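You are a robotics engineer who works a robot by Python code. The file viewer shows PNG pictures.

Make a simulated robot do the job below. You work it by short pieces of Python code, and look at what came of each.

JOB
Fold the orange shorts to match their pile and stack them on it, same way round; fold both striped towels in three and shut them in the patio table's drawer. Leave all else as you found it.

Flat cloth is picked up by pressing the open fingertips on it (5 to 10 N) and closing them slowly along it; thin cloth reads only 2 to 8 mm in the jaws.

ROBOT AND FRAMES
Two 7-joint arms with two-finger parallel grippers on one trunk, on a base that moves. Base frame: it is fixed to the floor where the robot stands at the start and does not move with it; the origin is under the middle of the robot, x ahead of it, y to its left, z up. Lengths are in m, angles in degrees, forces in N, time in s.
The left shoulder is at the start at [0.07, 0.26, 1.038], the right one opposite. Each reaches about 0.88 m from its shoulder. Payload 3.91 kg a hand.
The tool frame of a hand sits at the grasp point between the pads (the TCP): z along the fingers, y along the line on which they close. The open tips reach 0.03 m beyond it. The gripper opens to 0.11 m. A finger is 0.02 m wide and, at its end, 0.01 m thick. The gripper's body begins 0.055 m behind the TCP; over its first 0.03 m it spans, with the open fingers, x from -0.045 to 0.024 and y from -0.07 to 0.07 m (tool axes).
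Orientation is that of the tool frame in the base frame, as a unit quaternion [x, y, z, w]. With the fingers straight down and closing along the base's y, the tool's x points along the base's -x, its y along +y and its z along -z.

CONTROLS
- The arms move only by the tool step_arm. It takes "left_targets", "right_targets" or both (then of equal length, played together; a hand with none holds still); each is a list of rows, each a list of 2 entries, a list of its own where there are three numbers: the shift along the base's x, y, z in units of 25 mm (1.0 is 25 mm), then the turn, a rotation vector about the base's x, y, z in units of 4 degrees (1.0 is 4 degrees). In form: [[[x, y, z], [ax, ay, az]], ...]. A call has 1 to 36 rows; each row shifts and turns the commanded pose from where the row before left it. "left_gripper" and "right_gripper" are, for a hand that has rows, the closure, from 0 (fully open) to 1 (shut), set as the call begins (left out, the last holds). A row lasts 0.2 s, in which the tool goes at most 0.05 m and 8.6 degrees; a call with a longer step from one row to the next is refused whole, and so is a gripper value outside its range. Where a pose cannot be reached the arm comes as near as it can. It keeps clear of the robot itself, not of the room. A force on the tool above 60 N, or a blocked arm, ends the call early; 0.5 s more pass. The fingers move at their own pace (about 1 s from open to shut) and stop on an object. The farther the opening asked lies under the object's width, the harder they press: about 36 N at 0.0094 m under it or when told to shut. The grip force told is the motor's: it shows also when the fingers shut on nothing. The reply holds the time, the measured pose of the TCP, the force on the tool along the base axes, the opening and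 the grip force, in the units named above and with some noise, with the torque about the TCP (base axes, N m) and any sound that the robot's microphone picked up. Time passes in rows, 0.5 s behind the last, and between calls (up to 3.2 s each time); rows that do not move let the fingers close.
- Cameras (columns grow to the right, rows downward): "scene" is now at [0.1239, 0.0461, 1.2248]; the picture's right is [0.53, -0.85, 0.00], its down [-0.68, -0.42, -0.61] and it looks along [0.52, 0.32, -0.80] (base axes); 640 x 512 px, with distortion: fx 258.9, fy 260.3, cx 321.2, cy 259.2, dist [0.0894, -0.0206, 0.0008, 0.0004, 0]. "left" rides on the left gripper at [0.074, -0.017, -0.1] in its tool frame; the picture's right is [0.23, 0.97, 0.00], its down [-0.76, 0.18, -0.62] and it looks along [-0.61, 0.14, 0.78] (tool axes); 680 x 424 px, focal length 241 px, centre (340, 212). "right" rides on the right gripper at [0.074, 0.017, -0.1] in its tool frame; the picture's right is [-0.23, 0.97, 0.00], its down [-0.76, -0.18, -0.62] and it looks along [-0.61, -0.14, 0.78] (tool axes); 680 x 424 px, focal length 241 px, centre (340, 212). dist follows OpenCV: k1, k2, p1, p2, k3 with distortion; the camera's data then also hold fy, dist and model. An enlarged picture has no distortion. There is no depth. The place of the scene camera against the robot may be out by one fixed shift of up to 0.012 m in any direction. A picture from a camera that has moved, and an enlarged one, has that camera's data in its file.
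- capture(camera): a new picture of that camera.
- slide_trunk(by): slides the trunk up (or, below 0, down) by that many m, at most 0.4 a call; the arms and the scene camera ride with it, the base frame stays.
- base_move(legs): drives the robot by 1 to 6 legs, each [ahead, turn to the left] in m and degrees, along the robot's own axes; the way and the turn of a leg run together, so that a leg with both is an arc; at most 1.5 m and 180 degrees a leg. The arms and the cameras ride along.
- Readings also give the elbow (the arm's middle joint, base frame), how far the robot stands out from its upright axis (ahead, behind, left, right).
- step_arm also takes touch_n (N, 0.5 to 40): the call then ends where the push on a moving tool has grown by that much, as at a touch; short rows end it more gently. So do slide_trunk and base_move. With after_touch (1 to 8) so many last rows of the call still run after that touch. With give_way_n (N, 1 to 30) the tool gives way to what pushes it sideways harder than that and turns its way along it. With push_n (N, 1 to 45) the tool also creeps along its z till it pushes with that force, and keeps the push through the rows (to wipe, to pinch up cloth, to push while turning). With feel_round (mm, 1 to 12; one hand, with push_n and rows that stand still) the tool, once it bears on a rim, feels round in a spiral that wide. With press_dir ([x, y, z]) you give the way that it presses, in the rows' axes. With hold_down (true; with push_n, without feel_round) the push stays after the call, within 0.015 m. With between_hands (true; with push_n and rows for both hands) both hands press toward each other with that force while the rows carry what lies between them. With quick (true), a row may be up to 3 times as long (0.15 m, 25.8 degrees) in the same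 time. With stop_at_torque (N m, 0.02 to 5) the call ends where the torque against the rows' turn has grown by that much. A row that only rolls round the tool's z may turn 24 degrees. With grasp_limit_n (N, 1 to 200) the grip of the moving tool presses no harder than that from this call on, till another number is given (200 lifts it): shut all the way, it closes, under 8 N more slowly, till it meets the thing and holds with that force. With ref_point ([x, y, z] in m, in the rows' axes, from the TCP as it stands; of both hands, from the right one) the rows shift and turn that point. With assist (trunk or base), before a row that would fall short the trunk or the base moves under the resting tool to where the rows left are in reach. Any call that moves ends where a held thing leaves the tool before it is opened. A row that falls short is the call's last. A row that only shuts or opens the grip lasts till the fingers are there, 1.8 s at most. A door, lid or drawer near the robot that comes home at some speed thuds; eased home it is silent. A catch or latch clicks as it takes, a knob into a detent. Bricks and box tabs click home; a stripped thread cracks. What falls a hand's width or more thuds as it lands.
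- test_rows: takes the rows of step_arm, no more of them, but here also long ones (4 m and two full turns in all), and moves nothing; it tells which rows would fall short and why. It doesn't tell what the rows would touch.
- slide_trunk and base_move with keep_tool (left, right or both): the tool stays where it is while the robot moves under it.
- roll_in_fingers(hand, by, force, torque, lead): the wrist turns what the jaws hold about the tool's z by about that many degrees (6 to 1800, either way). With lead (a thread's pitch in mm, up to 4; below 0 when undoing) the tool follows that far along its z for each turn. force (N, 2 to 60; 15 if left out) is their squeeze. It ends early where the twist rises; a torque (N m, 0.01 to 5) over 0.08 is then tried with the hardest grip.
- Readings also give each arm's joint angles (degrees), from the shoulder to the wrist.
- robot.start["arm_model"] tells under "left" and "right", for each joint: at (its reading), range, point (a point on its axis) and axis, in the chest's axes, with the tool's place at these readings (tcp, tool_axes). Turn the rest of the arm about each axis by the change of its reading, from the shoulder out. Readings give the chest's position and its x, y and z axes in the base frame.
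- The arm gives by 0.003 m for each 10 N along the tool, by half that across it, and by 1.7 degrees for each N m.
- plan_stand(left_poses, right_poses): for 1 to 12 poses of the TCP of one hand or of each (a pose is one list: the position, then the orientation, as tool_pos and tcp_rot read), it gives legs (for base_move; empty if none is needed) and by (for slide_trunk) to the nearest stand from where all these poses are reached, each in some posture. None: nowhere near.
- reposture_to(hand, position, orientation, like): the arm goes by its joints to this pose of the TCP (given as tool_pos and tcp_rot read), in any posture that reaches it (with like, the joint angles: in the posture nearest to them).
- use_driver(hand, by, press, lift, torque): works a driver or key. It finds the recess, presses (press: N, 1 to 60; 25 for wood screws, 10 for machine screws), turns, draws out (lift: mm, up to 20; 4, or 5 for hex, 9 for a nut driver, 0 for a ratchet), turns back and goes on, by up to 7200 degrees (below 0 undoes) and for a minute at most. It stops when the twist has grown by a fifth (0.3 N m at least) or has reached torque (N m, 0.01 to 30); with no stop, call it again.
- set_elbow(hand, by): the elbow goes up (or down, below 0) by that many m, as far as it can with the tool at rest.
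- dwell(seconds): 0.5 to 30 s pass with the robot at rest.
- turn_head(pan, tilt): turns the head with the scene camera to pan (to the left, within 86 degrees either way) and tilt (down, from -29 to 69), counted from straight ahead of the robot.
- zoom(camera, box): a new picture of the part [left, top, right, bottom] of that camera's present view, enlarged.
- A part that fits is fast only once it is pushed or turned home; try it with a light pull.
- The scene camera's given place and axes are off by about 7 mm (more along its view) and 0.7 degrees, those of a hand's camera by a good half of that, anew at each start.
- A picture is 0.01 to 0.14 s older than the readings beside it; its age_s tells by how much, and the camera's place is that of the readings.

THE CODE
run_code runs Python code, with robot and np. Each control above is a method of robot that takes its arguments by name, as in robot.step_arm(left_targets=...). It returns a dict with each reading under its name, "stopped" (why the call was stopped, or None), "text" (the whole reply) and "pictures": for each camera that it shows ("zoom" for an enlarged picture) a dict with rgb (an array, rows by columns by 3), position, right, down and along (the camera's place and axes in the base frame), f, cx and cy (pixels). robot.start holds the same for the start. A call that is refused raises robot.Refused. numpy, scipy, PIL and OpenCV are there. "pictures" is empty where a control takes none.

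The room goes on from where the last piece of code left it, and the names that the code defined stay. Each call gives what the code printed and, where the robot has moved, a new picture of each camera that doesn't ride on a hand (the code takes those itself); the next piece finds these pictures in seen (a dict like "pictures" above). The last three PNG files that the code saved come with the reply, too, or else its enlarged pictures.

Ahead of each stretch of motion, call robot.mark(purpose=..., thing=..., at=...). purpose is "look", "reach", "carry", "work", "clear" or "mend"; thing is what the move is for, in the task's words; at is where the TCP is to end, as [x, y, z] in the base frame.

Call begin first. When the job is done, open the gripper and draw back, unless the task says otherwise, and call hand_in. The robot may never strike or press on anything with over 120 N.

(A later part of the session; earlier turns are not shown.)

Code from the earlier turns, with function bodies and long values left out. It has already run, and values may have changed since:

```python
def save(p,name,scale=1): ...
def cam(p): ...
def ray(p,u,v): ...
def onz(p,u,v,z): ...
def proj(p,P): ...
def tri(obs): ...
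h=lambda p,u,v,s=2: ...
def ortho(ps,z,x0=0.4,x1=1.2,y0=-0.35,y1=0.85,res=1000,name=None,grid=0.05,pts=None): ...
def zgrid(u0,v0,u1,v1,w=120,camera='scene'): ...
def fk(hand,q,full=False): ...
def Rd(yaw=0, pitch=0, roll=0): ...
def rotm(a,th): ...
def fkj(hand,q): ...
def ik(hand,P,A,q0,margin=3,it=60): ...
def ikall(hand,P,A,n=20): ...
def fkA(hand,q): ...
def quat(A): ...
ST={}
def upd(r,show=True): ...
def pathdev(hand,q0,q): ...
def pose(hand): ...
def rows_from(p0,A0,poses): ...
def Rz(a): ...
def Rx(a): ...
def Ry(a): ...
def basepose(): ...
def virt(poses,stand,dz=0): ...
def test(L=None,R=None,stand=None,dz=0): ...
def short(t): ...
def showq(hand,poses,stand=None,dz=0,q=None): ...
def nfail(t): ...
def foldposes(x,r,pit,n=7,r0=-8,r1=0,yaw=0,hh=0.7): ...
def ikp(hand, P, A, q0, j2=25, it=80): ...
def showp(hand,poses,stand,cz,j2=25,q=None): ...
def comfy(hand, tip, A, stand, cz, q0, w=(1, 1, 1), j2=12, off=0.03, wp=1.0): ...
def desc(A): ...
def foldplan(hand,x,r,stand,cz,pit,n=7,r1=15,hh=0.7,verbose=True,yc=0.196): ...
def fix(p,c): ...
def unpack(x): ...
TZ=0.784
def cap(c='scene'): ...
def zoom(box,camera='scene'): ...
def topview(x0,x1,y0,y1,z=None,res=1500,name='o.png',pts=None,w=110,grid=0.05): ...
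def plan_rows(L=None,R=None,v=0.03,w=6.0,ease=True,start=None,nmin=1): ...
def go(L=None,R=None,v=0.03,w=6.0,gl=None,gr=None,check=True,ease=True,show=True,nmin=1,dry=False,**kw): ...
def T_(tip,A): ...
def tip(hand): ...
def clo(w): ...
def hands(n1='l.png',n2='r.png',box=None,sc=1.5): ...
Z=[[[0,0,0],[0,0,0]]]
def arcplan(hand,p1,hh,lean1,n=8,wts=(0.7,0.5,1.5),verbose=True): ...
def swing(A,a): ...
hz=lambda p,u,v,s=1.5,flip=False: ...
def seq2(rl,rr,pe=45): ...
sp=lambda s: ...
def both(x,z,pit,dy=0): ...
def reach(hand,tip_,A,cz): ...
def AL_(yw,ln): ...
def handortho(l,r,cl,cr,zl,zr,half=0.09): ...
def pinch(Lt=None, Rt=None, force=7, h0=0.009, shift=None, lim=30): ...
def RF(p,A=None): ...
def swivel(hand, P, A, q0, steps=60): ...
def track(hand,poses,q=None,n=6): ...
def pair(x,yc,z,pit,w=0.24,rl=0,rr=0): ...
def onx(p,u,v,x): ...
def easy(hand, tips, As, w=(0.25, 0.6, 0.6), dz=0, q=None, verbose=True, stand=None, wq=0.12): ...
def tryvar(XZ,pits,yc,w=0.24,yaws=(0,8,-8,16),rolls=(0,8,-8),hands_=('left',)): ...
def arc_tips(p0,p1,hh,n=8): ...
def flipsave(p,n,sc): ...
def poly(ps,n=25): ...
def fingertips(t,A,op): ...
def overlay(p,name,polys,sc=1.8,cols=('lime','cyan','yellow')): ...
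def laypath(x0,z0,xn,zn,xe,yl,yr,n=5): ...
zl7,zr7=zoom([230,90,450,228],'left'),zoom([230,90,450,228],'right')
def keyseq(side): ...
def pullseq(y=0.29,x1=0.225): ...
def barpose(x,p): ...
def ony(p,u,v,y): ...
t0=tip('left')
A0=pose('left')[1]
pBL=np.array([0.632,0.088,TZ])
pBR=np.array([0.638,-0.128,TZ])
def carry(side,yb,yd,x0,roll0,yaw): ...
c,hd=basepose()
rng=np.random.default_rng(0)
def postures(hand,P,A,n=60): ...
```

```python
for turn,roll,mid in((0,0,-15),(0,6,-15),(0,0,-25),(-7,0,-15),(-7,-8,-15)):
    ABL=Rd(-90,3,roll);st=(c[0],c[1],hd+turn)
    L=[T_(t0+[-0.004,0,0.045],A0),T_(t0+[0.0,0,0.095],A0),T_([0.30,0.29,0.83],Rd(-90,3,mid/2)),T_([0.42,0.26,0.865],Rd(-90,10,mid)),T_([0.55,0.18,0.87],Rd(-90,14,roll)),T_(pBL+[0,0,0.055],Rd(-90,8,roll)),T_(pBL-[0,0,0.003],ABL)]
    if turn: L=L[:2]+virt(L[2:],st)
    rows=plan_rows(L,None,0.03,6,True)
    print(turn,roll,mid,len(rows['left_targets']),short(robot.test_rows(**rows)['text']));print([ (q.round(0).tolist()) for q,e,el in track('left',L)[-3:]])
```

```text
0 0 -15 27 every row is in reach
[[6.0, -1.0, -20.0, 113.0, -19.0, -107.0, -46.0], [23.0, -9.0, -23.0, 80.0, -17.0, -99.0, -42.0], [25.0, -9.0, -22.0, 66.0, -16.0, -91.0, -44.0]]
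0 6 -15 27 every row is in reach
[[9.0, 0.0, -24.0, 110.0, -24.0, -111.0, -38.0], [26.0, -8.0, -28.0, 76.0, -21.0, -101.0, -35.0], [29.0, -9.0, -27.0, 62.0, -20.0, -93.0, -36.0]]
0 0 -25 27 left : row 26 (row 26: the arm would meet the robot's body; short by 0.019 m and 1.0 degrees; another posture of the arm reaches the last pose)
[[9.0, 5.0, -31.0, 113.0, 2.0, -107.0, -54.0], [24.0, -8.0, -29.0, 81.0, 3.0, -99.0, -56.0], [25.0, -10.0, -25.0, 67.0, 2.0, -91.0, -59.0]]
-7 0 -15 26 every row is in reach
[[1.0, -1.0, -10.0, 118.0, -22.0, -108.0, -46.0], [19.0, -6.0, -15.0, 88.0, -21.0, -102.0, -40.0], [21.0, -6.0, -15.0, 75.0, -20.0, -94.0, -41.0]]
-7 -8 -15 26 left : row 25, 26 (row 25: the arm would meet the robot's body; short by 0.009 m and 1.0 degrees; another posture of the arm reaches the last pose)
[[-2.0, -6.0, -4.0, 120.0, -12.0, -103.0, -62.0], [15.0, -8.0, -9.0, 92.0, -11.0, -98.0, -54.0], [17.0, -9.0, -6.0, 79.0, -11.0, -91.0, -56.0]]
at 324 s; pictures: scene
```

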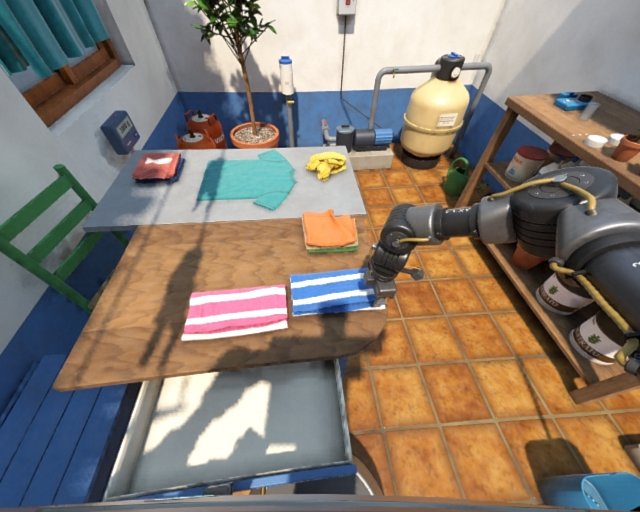

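```python
robot.mark(purpose='clear',thing="patio table's drawer",at=[0.21,0.285,0.82])
upd(robot.step_arm(left_targets=Z*2,left_gripper=clo(0.023)),False)
t0=tip('left');A0=pose('left')[1]
go([T_(t0+[-0.005,0,0.045],A0),T_(t0+[-0.002,0,0.09],A0)],None,v=0.03,show=False,ease=False)
ABL=Rd(-90,3,3);ABR=Rd(90,3,0)
robot.mark(purpose='reach',thing='blue striped towel',at=(pBL+[0,0,0.03]).round(3).tolist())
L=[T_([0.30,0.29,0.83],Rd(-90,3,-7)),T_([0.42,0.26,0.865],Rd(-90,10,-15)),T_([0.55,0.18,0.87],Rd(-90,14,3)),T_(pBL+[-0.003,0.004,0.06],Rd(-90,8,3)),T_(pBL+[0,0,0.04],Rd(-90,5,3))]
tr_=tip('right');R=[T_(tr_+(pBR+[0,0,0.04]-tr_)*k/5,ABR) for k in range(1,6)]
go(L,R,v=0.03,gl=clo(0.05),gr=clo(0.06))
print(ST['left_elbow'])
zl7,zr7=zoom([200,60,480,235],'left'),zoom([200,60,480,235],'right')
overlay(zl7,'l2.png',[fingertips(pBL+[0,0,0.008],ABL,0.05)],1.5);overlay(zr7,'r2.png',[fingertips(pBR+[0,0,0.008],ABR,0.06)],1.5)
```

```text
Traceback (most recent call last):
  File "code162", line 9, in <module>
    go(L,R,v=0.03,gl=clo(0.05),gr=clo(0.06))
    ~~^^^^^^^^^^^^^^^^^^^^^^^^^^^^^^^^^^^^^^
  File "code29", line 23, in go
    if 'every row' not in t: raise RuntimeError(f'{N} rows '+short(t))
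                             ^^^^^^^^^^^^^^^^^^^^^^^^^^^^^^^^^^^^^^^^^
RuntimeError: 22 rows left : row 1, 2, 3, 4, 5, 6, 7, 8, 9, 10, 11, 12, 13, 14, 15, 16, 17, 18, 19, 20, 21, 22 (row 1: the arm would meet the robot's body; short by 0.008 m and 0.0 degrees; another posture of the arm reaches the last pose)
at 328 s; pictures: scene
```

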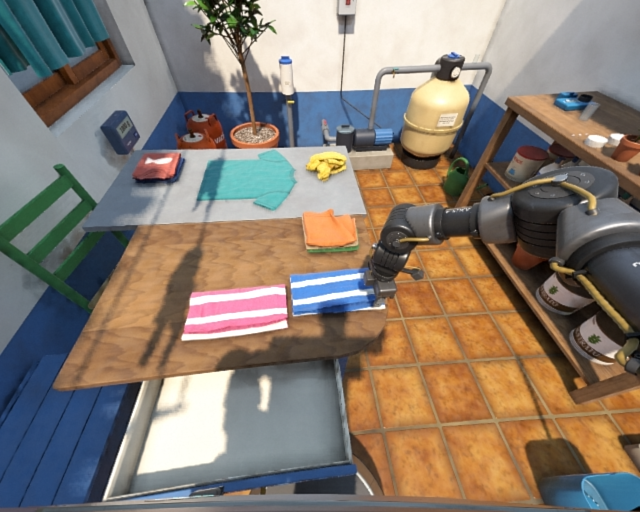

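```python
print(ST['text']);print(tip('left'),desc(pose('left')[1]))
t1=tip('left');A1=pose('left')[1]
for d in([0,0,0],[0.0,0.02,0.0],[0.02,0,0.01],[0,0.03,0.02],[0.03,0.03,0.02],[0,0,0.03]):
    print(d,short(test([T_(t1+d,A1)],None)))
l=cap('left');flipsave(l,'l.png',1.5)
```

```text
clock: 327.7
left_tool_pos: [0.2028, 0.2805, 0.808]
left_tcp_rot: [0.707, 0.706, 0.03, 0.036]
left_force: [-0.4, 0.2, 0.0]
left_ft_torque: [-0.01, -0.04, -0.02]
left_opening: 0.0227
left_finger_force: 0.0
left_joint angles: [-43.9, -2.7, -32.7, 130.6, 83.6, -63.9, -145.6]
left_elbow: [-0.056, 0.348, 1.047]
right_tool_pos: [0.6289, -0.125, 0.88]
right_tcp_rot: [0.707, -0.705, 0.038, -0.036]
right_force: [-0.1, 0.1, -0.2]
right_ft_torque: [-0.01, -0.01, -0.02]
right_opening: 0.0601
right_finger_force: 0.1
right_joint angles: [82.5, 16.2, -120.1, 80.1, -54.0, -7.0, 58.4]
right_elbow: [0.485, -0.283, 1.273]
left joints allow a turn about the tool's z of: [30.0, -310.0]
trunk travel left (down, up): [-0.847, 0.093]
robot x, y, heading: [0.0933, 0.1046, -6.7]
stands out: [0.61, 0.28, 0.32, 0.42]
chest position: [0.0903, 0.1047, 1.3371]
chest axes: [[0.9936, -0.1127, -0.0001], [0.1127, 0.9936, -0.0005], [0.0002, 0.0005, 1.0]]
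head pan, tilt: [0.0, 50.1]
stops so far: 3
[0.2056 0.2802 0.7781] lean x   5 y  -0 yaw  -90 ytilt   5
[0, 0, 0] every row is in reach
[0.0, 0.02, 0.0] every row is in reach
[0.02, 0, 0.01] left : row 1 (row 1: the arm would meet the robot's body; short by 0.014 m and 0.0 degrees; another posture of the arm reaches the last pose)
[0, 0.03, 0.02] left : row 1 (row 1: the arm would meet the robot's body; short by 0.005 m and 0.0 degrees; another posture of the arm reaches the last pose)
[0.03, 0.03, 0.02] left : row 1 (row 1: the arm would meet the robot's body; short by 0.034 m and 0.0 degrees; another posture of the arm reaches the last pose)
[0, 0, 0.03] left : row 1 (row 1: the arm would meet the robot's body; short by 0.02 m and 0.0 degrees; another posture of the arm reaches the last pose)
at 328 s; pictures: scene, l.png
```

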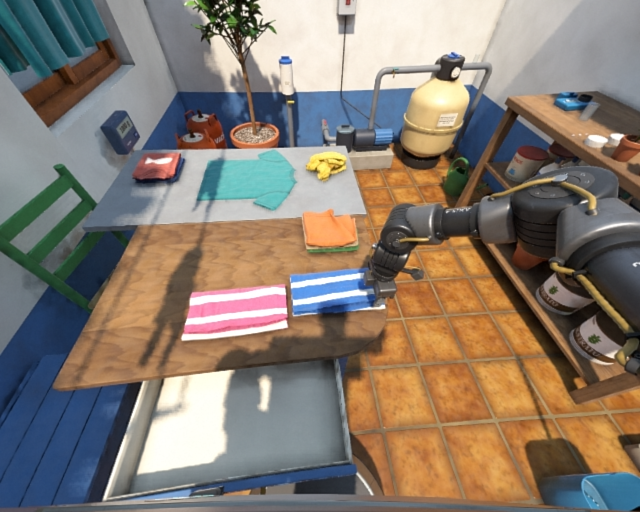

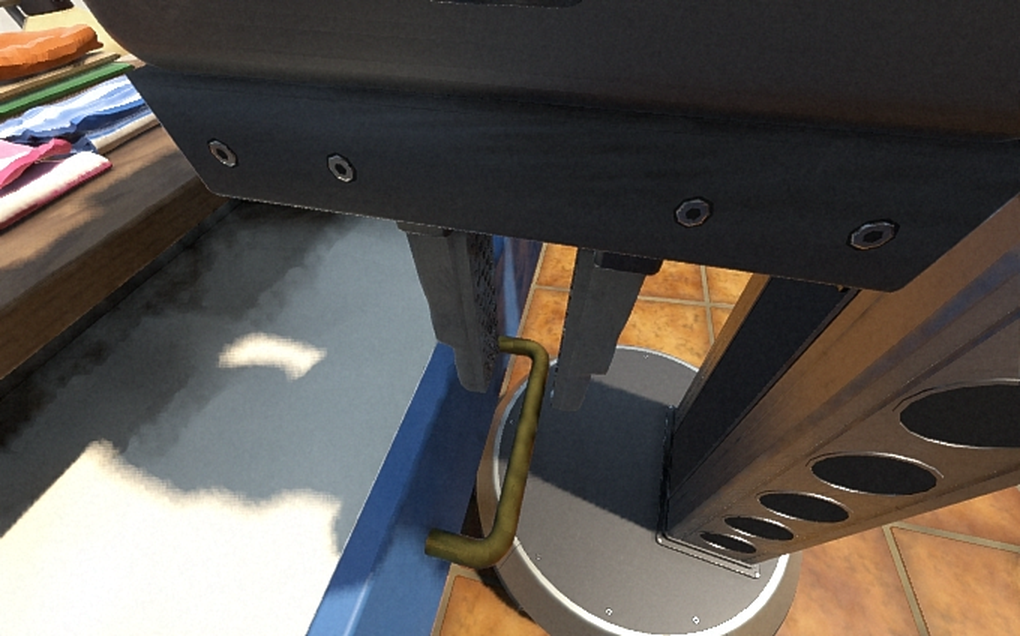

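```python
def tryL(L,v=0.03):
    rows=plan_rows(L,None,v,6,True);t=robot.test_rows(**rows)['text'];print(len(rows['left_targets']),short(t)[:200]);print('    ',[ (q.round(0).astype(int).tolist()) for q,e,el in track('left',L)]);return 'every row' in t
end=[T_([0.55,0.18,0.87],Rd(-90,14,3)),T_(pBL+[-0.003,0.004,0.06],Rd(-90,8,3)),T_(pBL+[0,0,0.04],Rd(-90,5,3)),T_(pBL,ABL)]
cands={}
for nm,mid in dict(
 a=[T_([0.21,0.33,0.78],Rd(-90,3,0)),T_([0.27,0.37,0.79],Rd(-90,2,0)),T_([0.37,0.35,0.82],Rd(-90,5,-8)),T_([0.46,0.27,0.86],Rd(-90,10,-12))],
 b=[T_([0.21,0.33,0.78],Rd(-90,0,-5)),T_([0.27,0.35,0.79],Rd(-90,-5,-10)),T_([0.37,0.33,0.82],Rd(-90,0,-12)),T_([0.46,0.26,0.86],Rd(-90,10,-12))],
 c=[T_([0.21,0.30,0.78],Rd(-90,0,-10)),T_([0.27,0.31,0.79],Rd(-90,-5,-15)),T_([0.37,0.29,0.82],Rd(-90,2,-15)),T_([0.46,0.24,0.86],Rd(-90,10,-10))],
 d=[T_([0.21,0.33,0.78],Rd(-90,3,3)),T_([0.27,0.37,0.79],Rd(-90,0,6)),T_([0.37,0.35,0.82],Rd(-90,0,3)),T_([0.46,0.27,0.86],Rd(-90,10,0))]).items():
    print(nm,end=' ');cands[nm]=(tryL(mid+end),mid)
```

```text
a 27 left : row 3, 4, 5, 6, 7, 8, 9, 10, 11, 12, 13, 14, 15, 16, 17, 18, 19, 20, 21, 22, 23, 24 (row 3: the arm would meet the robot's body; short by 0.006 m and 0.0 degrees; another posture of the arm rea
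     [[-43, -11, -14, 133, 84, -72, -165], [-39, 19, -22, 133, 44, -88, -100], [-24, 12, -14, 132, 53, -103, -117], [-9, 11, -23, 129, 44, -106, -99], [17, 13, -48, 111, 24, -109, -59], [26, -6, -39, 80, 23, -101, -68], [27, -8, -36, 74, 22, -99, -70], [26, -11, -31, 65, 21, -92, -71]]
b 26 left : row 26 (row 26: the arm would meet the robot's body; short by 0.006 m and 0.0 degrees; another posture of the arm reaches the last pose)
     [[-45, 3, -19, 133, 66, -82, -134], [-34, 10, -15, 131, 62, -103, -128], [-20, 13, -16, 130, 57, -110, -118], [-7, 13, -27, 129, 47, -106, -96], [18, 13, -50, 111, 28, -109, -61], [27, -6, -40, 80, 26, -102, -70], [27, -8, -36, 73, 25, -99, -72], [26, -11, -32, 64, 24, -92, -74]]
c 25 left : row 2 (row 2: the arm would meet the robot's body; short by 0.004 m and 1.0 degrees; another posture of the arm reaches the last pose)
     [[-41, -3, -19, 132, 84, -85, -155], [-31, 11, -21, 130, 72, -104, -132], [-18, 14, -25, 130, 65, -107, -117], [-2, 18, -39, 128, 48, -106, -86], [19, 14, -53, 111, 33, -110, -63], [27, -6, -42, 79, 31, -102, -74], [27, -9, -38, 73, 30, -99, -76], [27, -12, -32, 63, 28, -92, -78]]
d 27 left : row 3, 4, 5, 6, 7, 8, 9, 10, 11, 12, 13, 14, 15, 16, 17, 18, 19, 20, 21, 22, 23, 24 (row 3: the arm would meet the robot's body; short by 0.016 m and 2.0 degrees; another posture of the arm rea
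     [[-43, -16, -11, 132, 84, -68, -172], [-36, -12, -5, 131, 84, -71, -172], [-24, -12, -4, 128, 84, -75, -172], [-13, -23, -9, 125, 84, -63, -172], [2, -23, -14, 109, 84, -64, -172], [35, -9, -55, 66, 82, -106, -113], [33, -14, -43, 59, 76, -97, -116], [30, -19, -28, 52, 63, -84, -113]]
at 328 s; pictures: scene
```

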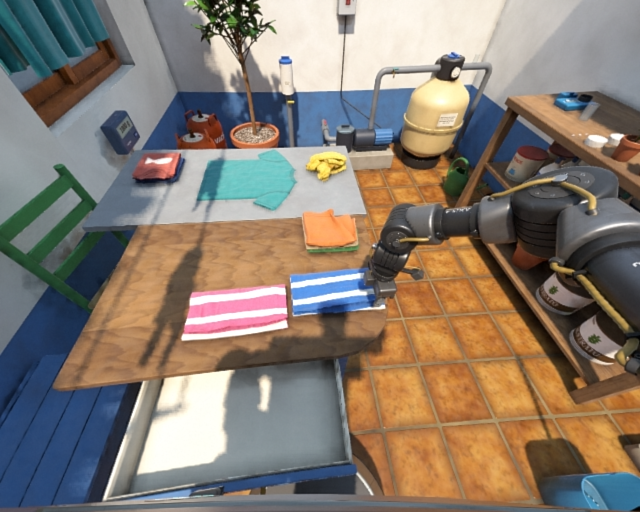

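```python
for nm,mid in dict(
 e=[T_([0.21,0.33,0.78],Rd(-90,0,-5)),T_([0.27,0.35,0.79],Rd(-90,-3,-10)),T_([0.37,0.33,0.82],Rd(-90,2,-3)),T_([0.46,0.26,0.86],Rd(-90,10,0))],
 f=[T_([0.21,0.33,0.78],Rd(-90,0,-5)),T_([0.27,0.35,0.79],Rd(-90,3,-14)),T_([0.37,0.33,0.82],Rd(-90,12,-16)),T_([0.46,0.26,0.86],Rd(-90,16,-12))],
 g=[T_([0.21,0.33,0.78],Rd(-90,0,-5)),T_([0.27,0.35,0.79],Rd(-90,0,-14)),T_([0.37,0.32,0.82],Rd(-90,8,-18)),T_([0.46,0.25,0.86],Rd(-90,10,-6))]).items():
    print(nm,end=' ');cands[nm]=(tryL(mid+end),mid)
```

```text
e 26 every row is in reach
     [[-45, 3, -19, 133, 66, -82, -134], [-35, 9, -14, 131, 64, -101, -131], [-19, 21, -27, 131, 43, -105, -92], [0, 21, -39, 128, 26, -109, -66], [16, 12, -46, 112, 20, -109, -58], [26, -6, -38, 80, 20, -101, -65], [26, -8, -35, 74, 19, -99, -67], [26, -11, -31, 65, 17, -92, -69]]
f 26 every row is in reach
     [[-45, 3, -19, 133, 66, -82, -134], [-34, -1, -4, 131, 79, -100, -159], [-24, 1, -7, 132, 75, -101, -149], [-10, 14, -29, 131, 47, -98, -95], [17, 13, -49, 111, 26, -109, -60], [26, -6, -40, 80, 25, -102, -69], [27, -8, -36, 73, 24, -99, -71], [26, -11, -32, 64, 22, -92, -73]]
g 26 every row is in reach
     [[-45, 3, -19, 133, 66, -82, -134], [-34, 3, -7, 131, 74, -102, -150], [-23, 4, -9, 131, 71, -106, -141], [-3, 18, -37, 128, 37, -107, -77], [17, 13, -49, 111, 26, -109, -60], [26, -6, -40, 80, 24, -101, -69], [27, -8, -36, 73, 23, -99, -71], [26, -11, -32, 64, 22, -92, -73]]
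at 328 s; pictures: scene
```

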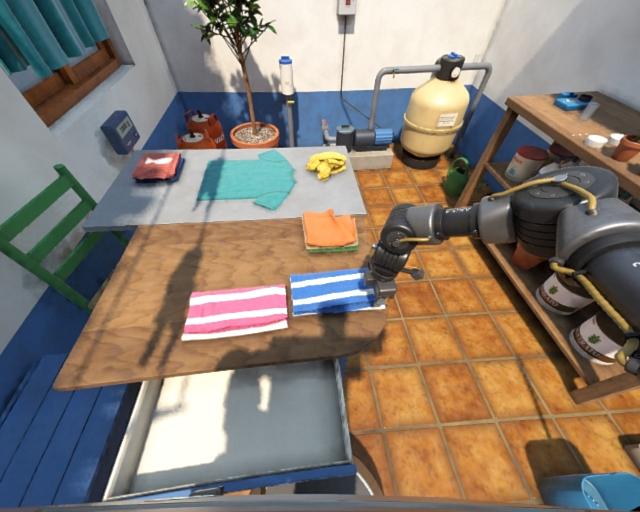

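```python
L=cands['e'][1]+end[:-1]
tr_=tip('right');R=[T_(tr_+(pBR+[0,0,0.04]-tr_)*k/len(L),ABR) for k in range(1,len(L)+1)]
go(L,R,v=0.03,gl=clo(0.05),gr=clo(0.06))
print(ST['left_elbow'],short(test([T_(pBL-[0,0,0.003],ABL)],[T_(pBR-[0,0,0.003],ABR)])))
zl7,zr7=zoom([200,60,480,235],'left'),zoom([200,60,480,235],'right')
overlay(zl7,'l2.png',[fingertips(pBL+[0,0,0.008],ABL,0.05)],1.5);overlay(zr7,'r2.png',[fingertips(pBR+[0,0,0.008],ABR,0.06)],1.5)
```

```text
t=334.0 stop=None
 L [0.6296, 0.0873, 0.8531] F=[-0.4, -0.1, -0.1] op=0.0497 gf=0.0 q=[26, -8, -34, 74, 14, -99, -64]
 R [0.6364, -0.1291, 0.8535] F=[-0.2, 0.0, -0.2] op=0.0601 gf=0.0 q=[80, 14, -121, 71, -53, -2, 54]
  left joints allow a turn about the tool's z of: [190.0, -110.0] | right joints allow a turn about the tool's z of: [140.0, -240.0] | stops so far: 3
[0.367, 0.264, 1.015] every row is in reach
at 334 s; pictures: scene, l2.png, r2.png
```

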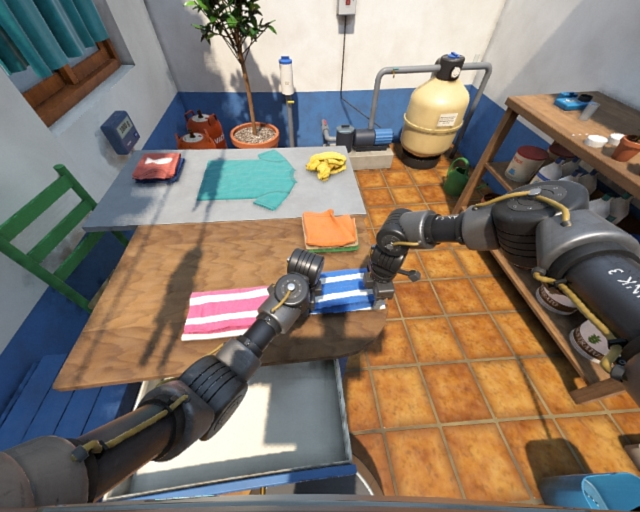

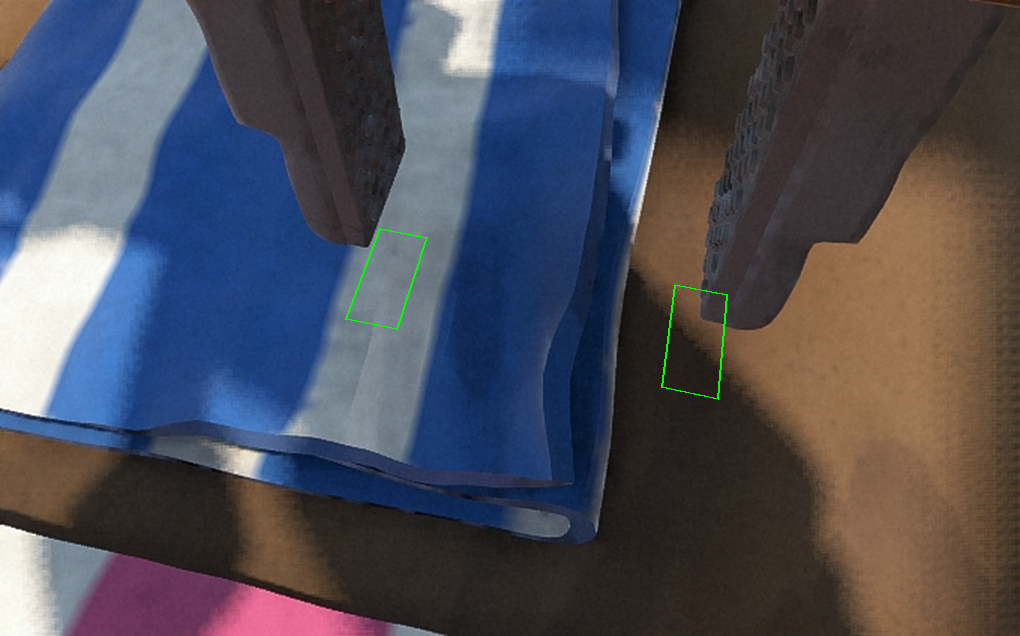

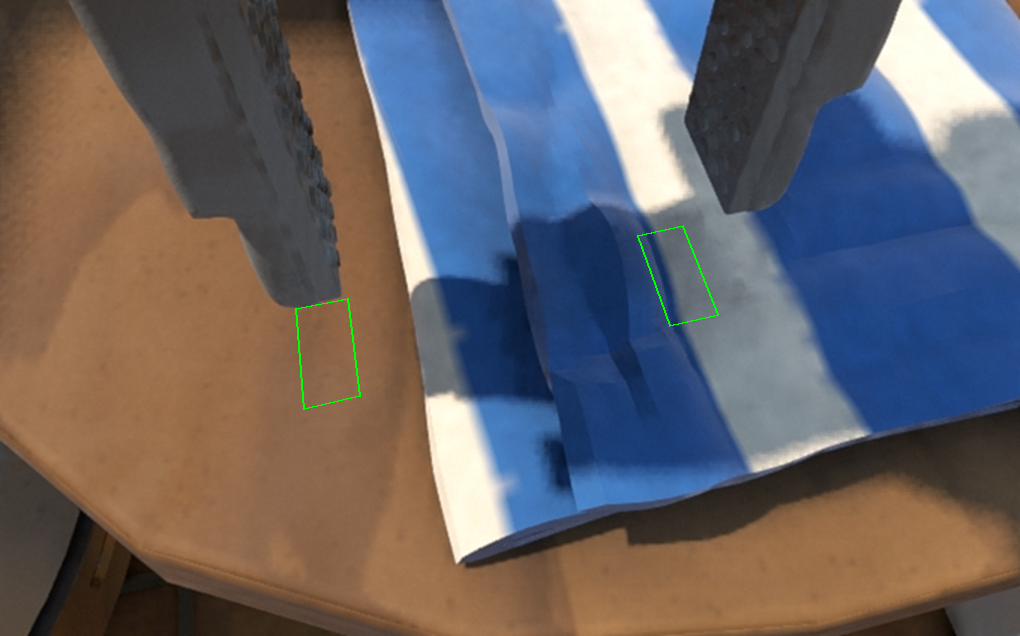

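```python
pBL=np.array([0.636,0.090,TZ]);pBR=np.array([0.641,-0.129,TZ])
go([T_(pBL+[0,0,0.009],ABL)],[T_(pBR+[0,0,0.009],ABR)],v=0.01,show=False);print(ST['left_force'],ST['right_force'])
upd(robot.step_arm(left_targets=Z*5,right_targets=Z*5,push_n=8,press_dir=[0,0,-1]),False);print(tip('left'),ST['left_force'],tip('right'),ST['right_force'])
za,zb_=zoom([200,60,480,235],'left'),zoom([200,60,480,235],'right');flipsave(za,'l2.png',1.3);flipsave(zb_,'r2.png',1.3)
```

```text
[-0.4, -0.2, 0.4] [-0.6, 0.0, 0.0]
[0.6357 0.0896 0.7875] [-1.4, 1.4, 6.9] [ 0.6408 -0.1291  0.7866] [0.0, -0.5, 5.6]
at 337 s; pictures: scene, l2.png, r2.png
```

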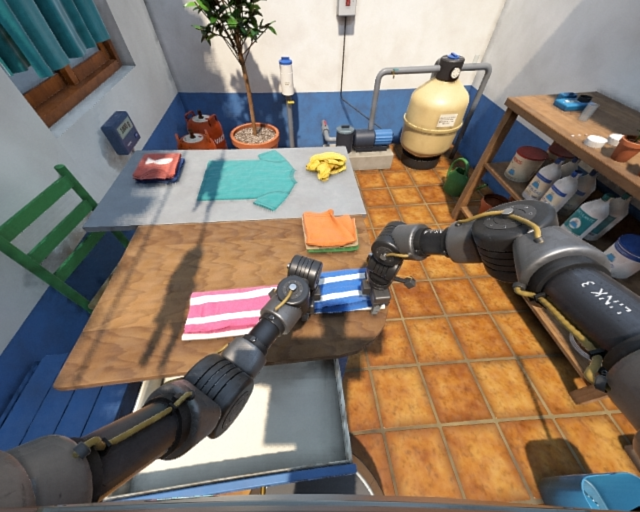

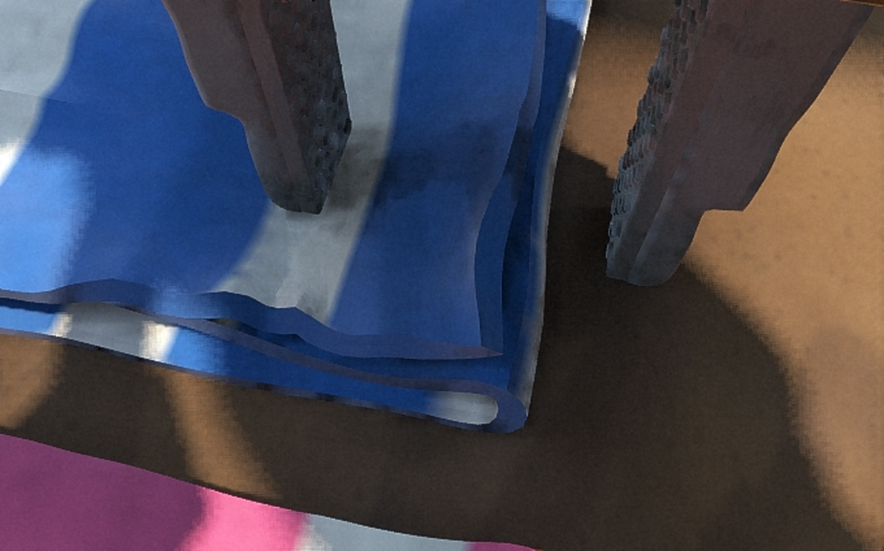

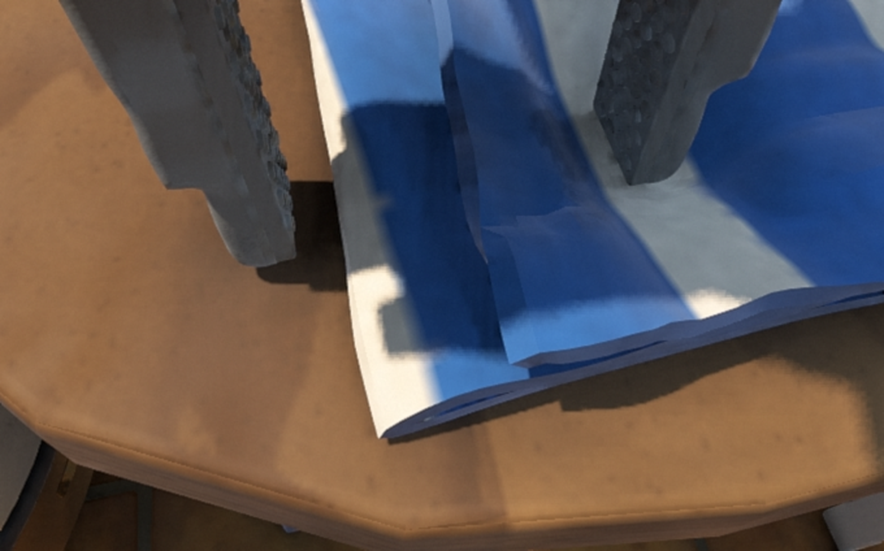

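```python
upd(robot.step_arm(left_targets=Z*7,right_targets=Z*7,left_gripper=1,right_gripper=1,grasp_limit_n=20,push_n=8,press_dir=[0,0,-1]))
za,zb_=zoom([200,60,480,235],'left'),zoom([200,60,480,235],'right');flipsave(za,'l2.png',1.3);flipsave(zb_,'r2.png',1.3)
```

```text
t=340.8 stop=None
 L [0.6345, 0.088, 0.8207] F=[0.3, -0.5, 7.9] op=0.0086 gf=18.7 q=[26, -10, -30, 66, 12, -93, -65]
 R [0.6397, -0.1282, 0.8181] F=[1.4, 1.4, 6.4] op=0.0128 gf=19.0 q=[75, 11, -122, 63, -51, -1, 50]
  left joints allow a turn about the tool's z of: [260.0, -10.0] | right joints allow a turn about the tool's z of: [320.0, -240.0] | stops so far: 3
at 341 s; pictures: scene, l2.png, r2.png
```

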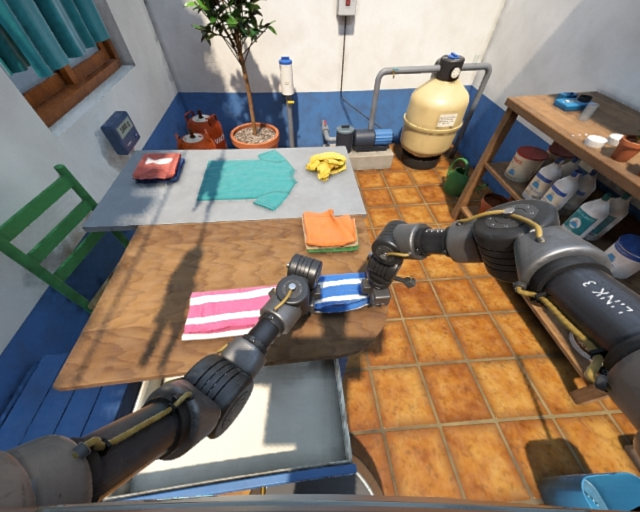

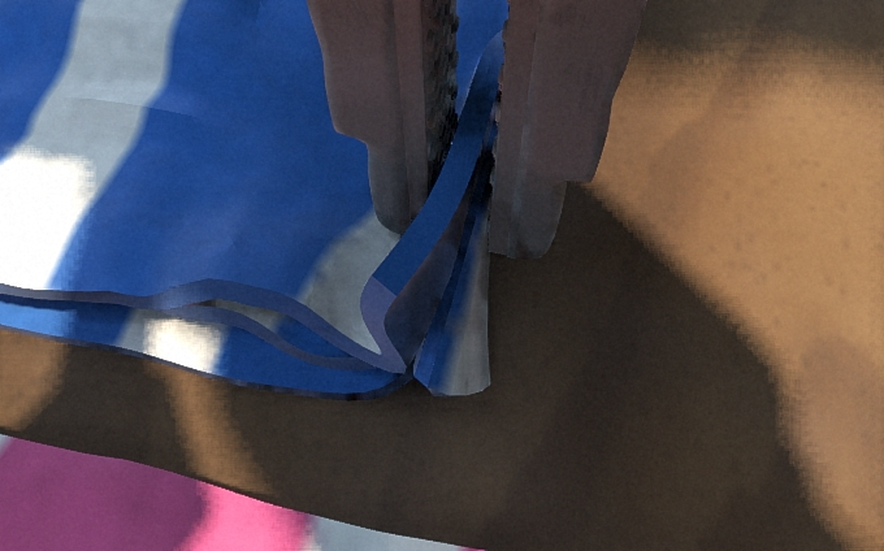

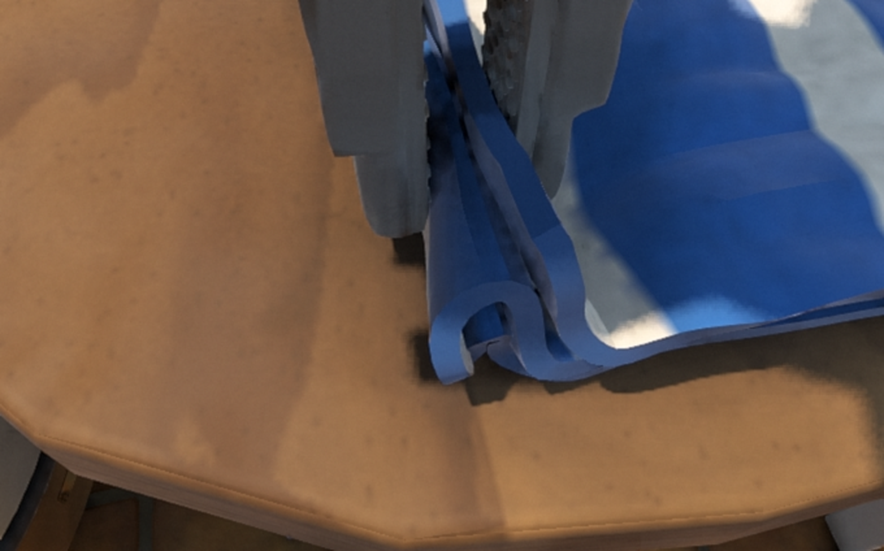

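```python
tl,tr=tip('left'),tip('right');print(tl,tr)
dy=0.268+0.108-tl[1]
way=[(0.643,0.83,0,8),(0.648,0.89,0,18),(0.62,0.935,0.08,24),(0.555,0.94,0.45,24),(0.495,0.925,0.85,22),(0.46,0.87,1,18)]
rest=[(0.448,0.80,1,18),(0.405,0.745,1,14),(0.36,0.692,1,6)]
def two(way,yl,yr,dy,w=(0.4,0.4,0.8),verbose=True,dxr=0):
    L=easy('left',[[x,yl+dy*s_,z] for x,z,s_,p in way],[Rd(-90,p) for x,z,s_,p in way],w=w,verbose=verbose)
    R=easy('right',[[x+dxr,yr+dy*s_,z] for x,z,s_,p in way],[Rd(90,p) for x,z,s_,p in way],w=w,verbose=verbose)
    return L,R
L,R=two(way+rest,tl[1],tr[1],dy,dxr=0.003)
go(L,R,v=0.025,dry=True)
```

```text
[0.6363 0.0893 0.7908] [ 0.6414 -0.1282  0.7881]
   l [0.643 0.089 0.83 ] [ 25.  -4. -39.  80.  13. -93. -58.] 0.0 lean x  14 y   2 yaw  -90 ytilt  14 [0.36 0.29 1.01]
   l [0.648 0.089 0.89 ] [  26.   -2.  -40.   90.   13. -100.  -57.] 0.0 lean x  18 y  -0 yaw  -90 ytilt  18 [0.37 0.3  1.01]
   l [0.62  0.112 0.935] [  22.    5.  -43.  109.   12. -101.  -52.] 0.0 lean x  26 y  -5 yaw  -90 ytilt  26 [0.35 0.35 1.  ]
   l [0.555 0.218 0.94 ] [  10.   20.  -40.  130.   13. -101.  -52.] 0.0 lean x  30 y  -4 yaw  -90 ytilt  30 [0.29 0.46 0.98]
   l [0.495 0.333 0.925] [  -3.   33.  -33.  140.   19. -102.  -58.] 0.0 lean x  26 y   3 yaw  -90 ytilt  26 [0.22 0.54 1.01]
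   l [0.46  0.376 0.87 ] [ -11.   33.  -29.  134.   26. -101.  -69.] 0.0 lean x  17 y   7 yaw  -90 ytilt  17 [0.18 0.55 1.01]
   l [0.448 0.376 0.8  ] [-17.  28. -28. 124.  27. -86. -73.] 0.0 lean x  18 y   7 yaw  -90 ytilt  18 [0.13 0.53 1.  ]
   l [0.405 0.376 0.745] [-23.  24. -25. 117.  24. -78. -73.] 0.0 lean x  15 y   7 yaw  -90 ytilt  15 [0.09 0.51 1.  ]
   l [0.36  0.376 0.692] [-27.  17. -18. 109.  16. -75. -75.] 0.0 lean x   8 y   7 yaw  -90 ytilt   8 [0.06 0.47 1.  ]
   r [ 0.646 -0.128  0.83 ] [  80.   15. -120.   73.  -52.   -5.   54.] 0.0 lean x   6 y   0 yaw   90 ytilt  -6 [ 0.48 -0.27  1.26]
   r [ 0.651 -0.128  0.89 ] [  86.   20. -118.   89.  -53.  -16.   61.] 0.0 lean x  15 y   0 yaw   90 ytilt -15 [ 0.48 -0.31  1.3 ]
   r [ 0.623 -0.105  0.935] [  90.   22. -117.  105.  -56.  -27.   72.] 0.0 lean x  21 y   1 yaw   90 ytilt -22 [ 0.47 -0.32  1.32]
   r [0.558 0.001 0.94 ] [  89.    8. -115.  113.  -64.  -32.   94.] 0.0 lean x  21 y   4 yaw   91 ytilt -21 [ 0.5  -0.23  1.32]
   r [0.498 0.116 0.925] [  81.   -4. -109.  110.  -68.  -35.  101.] 0.0 lean x  17 y  11 yaw   91 ytilt -18 [ 0.5  -0.15  1.27]
   r [0.463 0.159 0.87 ] [  66.   -4. -103.  102.  -68.  -43.   90.] 0.0 lean x  15 y  15 yaw   90 ytilt -15 [ 0.47 -0.14  1.18]
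   r [0.451 0.159 0.8  ] [ 51.  -4. -99.  92. -66. -55.  75.] 0.0 lean x  17 y  11 yaw   90 ytilt -17 [ 0.42 -0.14  1.1 ]
   r [0.408 0.159 0.745] [ 40.  -4. -96.  85. -62. -61.  64.] 0.0 lean x  14 y   8 yaw   90 ytilt -14 [ 0.37 -0.13  1.05]
   r [0.363 0.159 0.692] [ 32.  -4. -94.  77. -54. -59.  52.] 0.0 lean x   7 y   6 yaw   90 ytilt  -7 [ 0.33 -0.13  1.02]
34 rows: every row is in reach
at 341 s; pictures: scene
```

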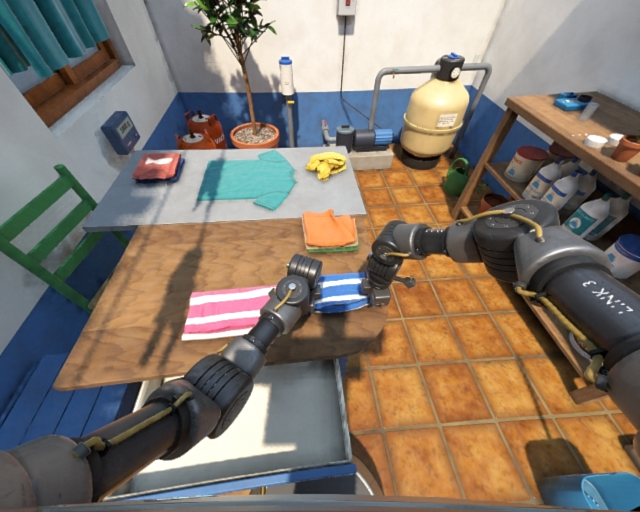

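```python
way=[(0.643,0.83,0,8),(0.645,0.89,0,18),(0.615,0.945,0.02,24),(0.55,0.955,0.10,24)]
L,R=two(way,tl[1],tr[1],dy,dxr=0.003,verbose=False)
robot.mark(purpose='carry',thing='blue striped towel',at=[0.36,0.376,0.72])
go(L,R,v=0.022)
l,r=hands()
```

```text
t=343.8 stop=None
 L [0.5349, 0.1235, 0.9766] F=[-1.1, 0.2, 0.6] op=0.0067 gf=17.8 q=[19, 14, -53, 125, 16, -102, -46]
 R [0.5414, -0.1014, 0.9787] F=[-0.2, 0.4, -0.7] op=0.0108 gf=17.8 q=[91, 23, -118, 121, -62, -33, 86]
  left joints allow a turn about the tool's z of: [130.0, -10.0] | right joints allow a turn about the tool's z of: [90.0, -260.0] | stops so far: 3
at 345 s; pictures: scene, l.png, r.png
```

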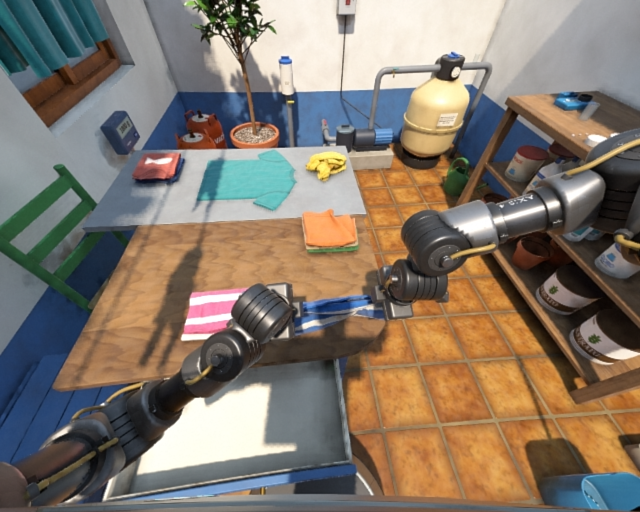

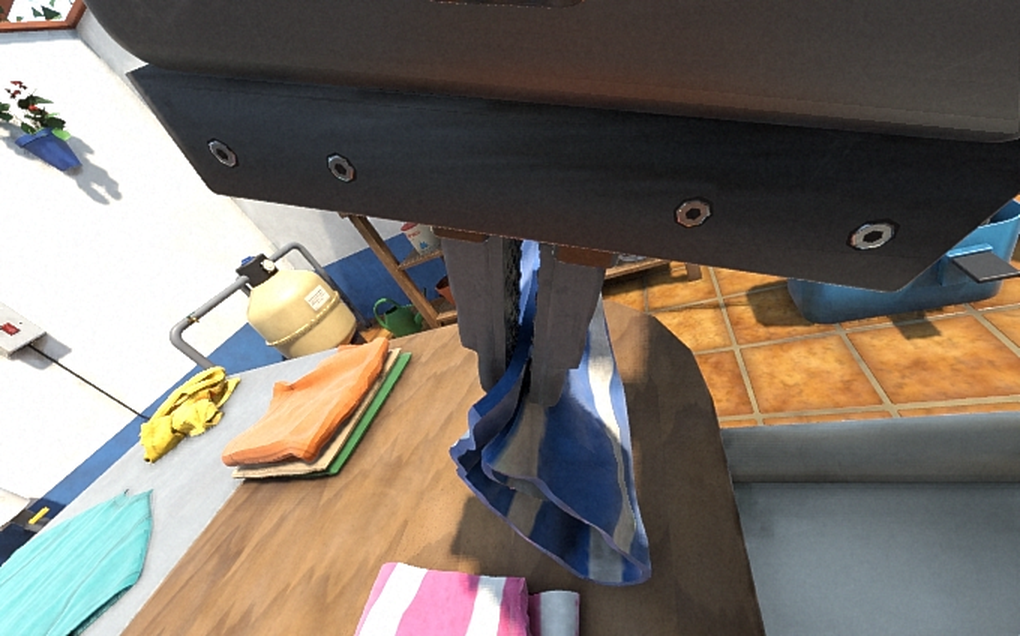

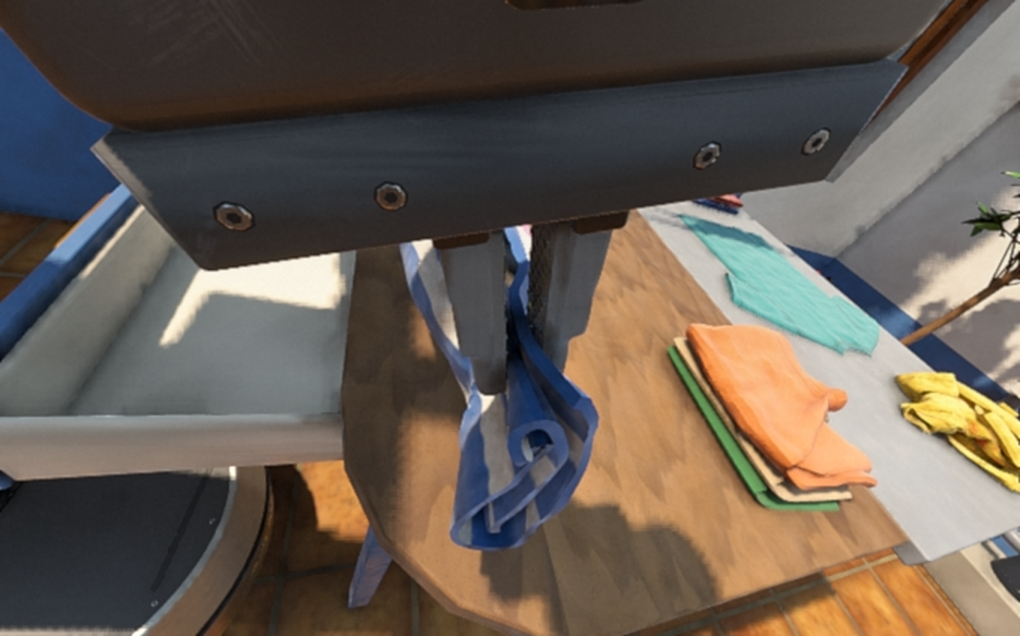

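```python
way=[(0.505,0.95,0.5,24),(0.478,0.925,0.92,22),(0.472,0.87,1,20),(0.472,0.812,1,20),(0.455,0.782,1,19),(0.425,0.755,1,16)]
L,R=two(way,tl[1],tr[1],dy,dxr=0.003,verbose=True)
go(L,R,v=0.022)
print(ST['left_elbow'],tip('left'),tip('right'))
l,r=hands()
```

```text
l [0.505 0.233 0.95 ] [  10.   30.  -51.  139.   17. -103.  -44.] 0.0 lean x  30 y  -6 yaw  -90 ytilt  30 [0.29 0.51 1.01]
   l [0.478 0.353 0.925] [   0.   43.  -44.  142.   23. -103.  -50.] 0.001 lean x  25 y   5 yaw  -90 ytilt  25 [0.24 0.59 1.04]
   l [0.472 0.376 0.87 ] [ -4.  40. -41. 133.  31. -99. -61.] 0.0 lean x  19 y   8 yaw  -90 ytilt  20 [0.21 0.58 1.03]
   l [0.472 0.376 0.812] [-10.  36. -39. 124.  33. -85. -66.] 0.0 lean x  22 y   8 yaw  -90 ytilt  22 [0.18 0.56 1.02]
   l [0.455 0.376 0.782] [-15.  33. -36. 120.  31. -79. -67.] 0.0 lean x  21 y   7 yaw  -90 ytilt  21 [0.15 0.55 1.01]
   l [0.425 0.376 0.755] [-20.  29. -32. 118.  27. -76. -68.] 0.0 lean x  18 y   7 yaw  -90 ytilt  18 [0.12 0.53 1.01]
   r [0.508 0.015 0.95 ] [  91.    4. -117.  122.  -68.  -34.  108.] 0.0 lean x  20 y   5 yaw   91 ytilt -20 [ 0.51 -0.2   1.33]
   r [0.481 0.136 0.925] [  78.   -4. -107.  111.  -68.  -37.  101.] 0.0 lean x  17 y  15 yaw   90 ytilt -18 [ 0.5  -0.15  1.25]
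   r [0.475 0.159 0.87 ] [  65.   -4. -103.  101.  -68.  -45.   88.] 0.0 lean x  17 y  15 yaw   90 ytilt -18 [ 0.47 -0.14  1.17]
   r [0.475 0.159 0.812] [ 53.  -4. -98.  91. -66. -55.  74.] 0.0 lean x  19 y  11 yaw   90 ytilt -20 [ 0.43 -0.14  1.11]
   r [0.458 0.159 0.782] [ 45.  -4. -94.  87. -65. -62.  65.] 0.0 lean x  19 y   8 yaw   90 ytilt -20 [ 0.4  -0.14  1.07]
   r [0.428 0.159 0.755] [ 38.  -4. -91.  84. -63. -66.  59.] 0.0 lean x  17 y   7 yaw   90 ytilt -17 [ 0.37 -0.13  1.04]
t=352.9 stop=None
 L [0.4157, 0.3729, 0.7838] F=[-1.3, 0.0, 0.1] op=0.0067 gf=17.8 q=[-20, 27, -31, 118, 35, -76, -78]
 R [0.4191, 0.1547, 0.7831] F=[-0.2, 0.5, -0.5] op=0.0106 gf=17.2 q=[55, -11, -117, 86, -58, -50, 85]
  left joints allow a turn about the tool's z of: [260.0, -110.0] | right joints allow a turn about the tool's z of: [250.0, -70.0] | stops so far: 3
[0.113, 0.521, 1.005] [0.4251 0.3767 0.7556] [0.4282 0.1584 0.7547]
at 353 s; pictures: scene, l.png, r.png
```

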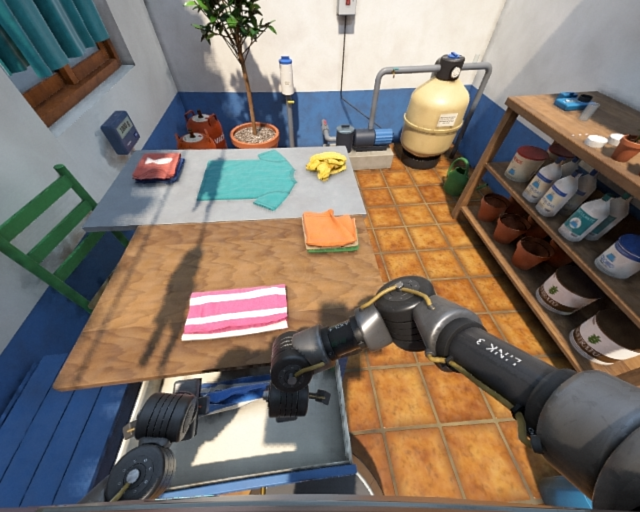

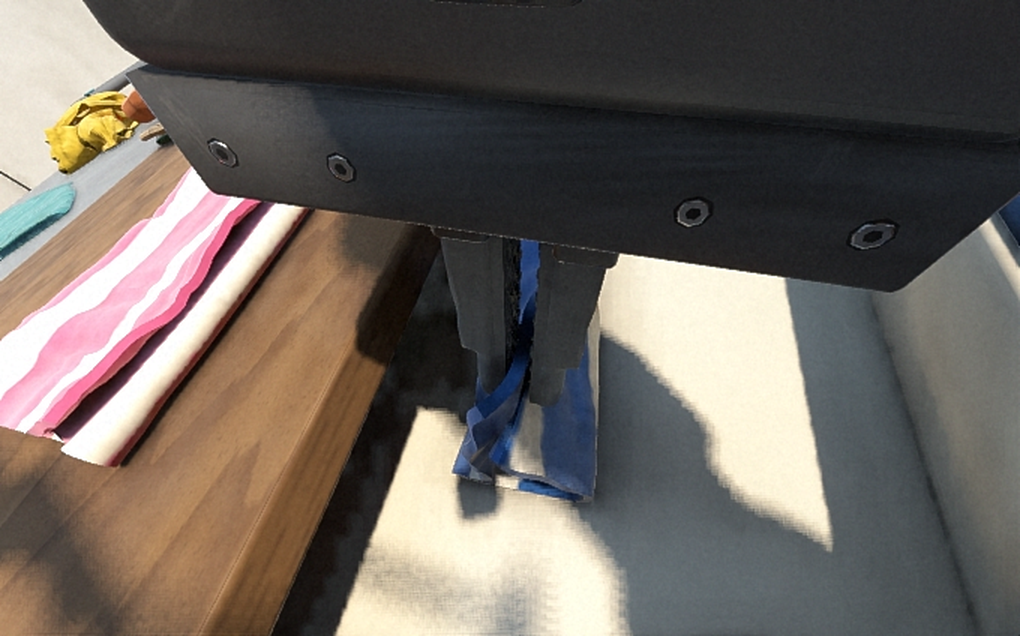

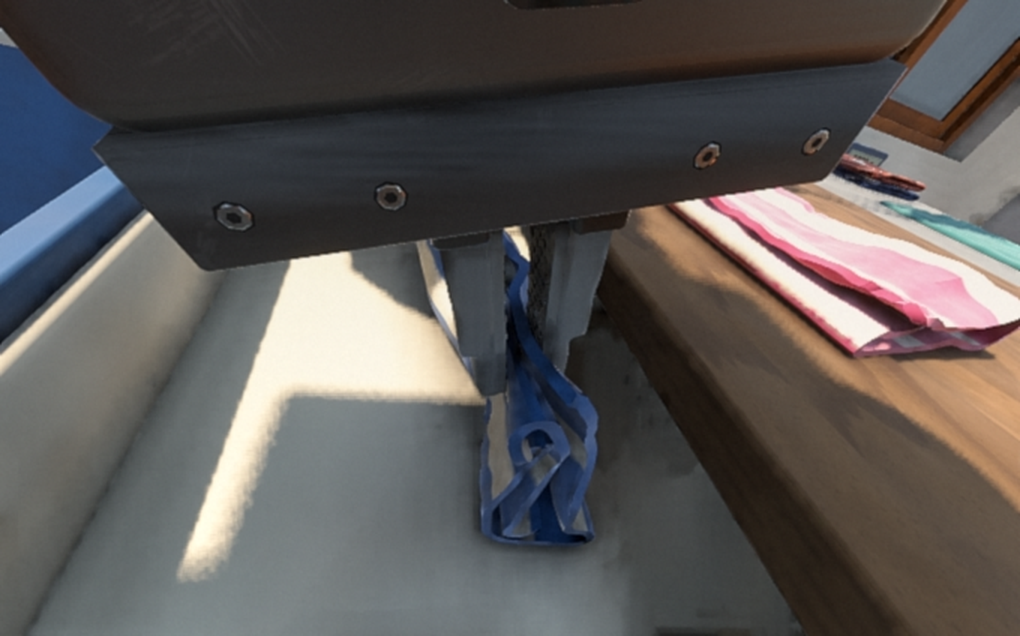

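```python
zl8,zr8=zoom([240,50,440,175],'left'),zoom([240,40,440,165],'right');flipsave(zl8,'l2.png',1.5);flipsave(zr8,'r2.png',1.5)
for z in(0.66,0.668,0.675):
    print(z,'L tail',onz(*hz(l,452,474,1.5,True),z).round(3),'L bend',onz(*hz(l,592,500,1.5,True),z).round(3),'R tail',onz(*hz(r,592,540,1.5,True),z).round(3),'R bend',onz(*hz(r,485,540,1.5,True),z).round(3))
    print('   wall foot',onz(*hz(l,935,490,1.5,True),z).round(3),onz(*hz(r,120,445,1.5,True),z).round(3))
```

```text
0.66 L tail [0.495 0.403 0.66 ] L bend [0.407 0.402 0.66 ] R tail [0.494 0.12  0.66 ] R bend [0.434 0.129 0.66 ]
   wall foot [0.267 0.371 0.66 ] [0.263 0.197 0.66 ]
0.668 L tail [0.491 0.404 0.668] L bend [0.406 0.403 0.668] R tail [0.489 0.118 0.668] R bend [0.431 0.127 0.668]
   wall foot [0.271 0.373 0.668] [0.267 0.192 0.668]
0.675 L tail [0.487 0.405 0.675] L bend [0.404 0.403 0.675] R tail [0.485 0.117 0.675] R bend [0.429 0.125 0.675]
   wall foot [0.274 0.375 0.675] [0.271 0.188 0.675]
at 353 s; pictures: l2.png, r2.png
```

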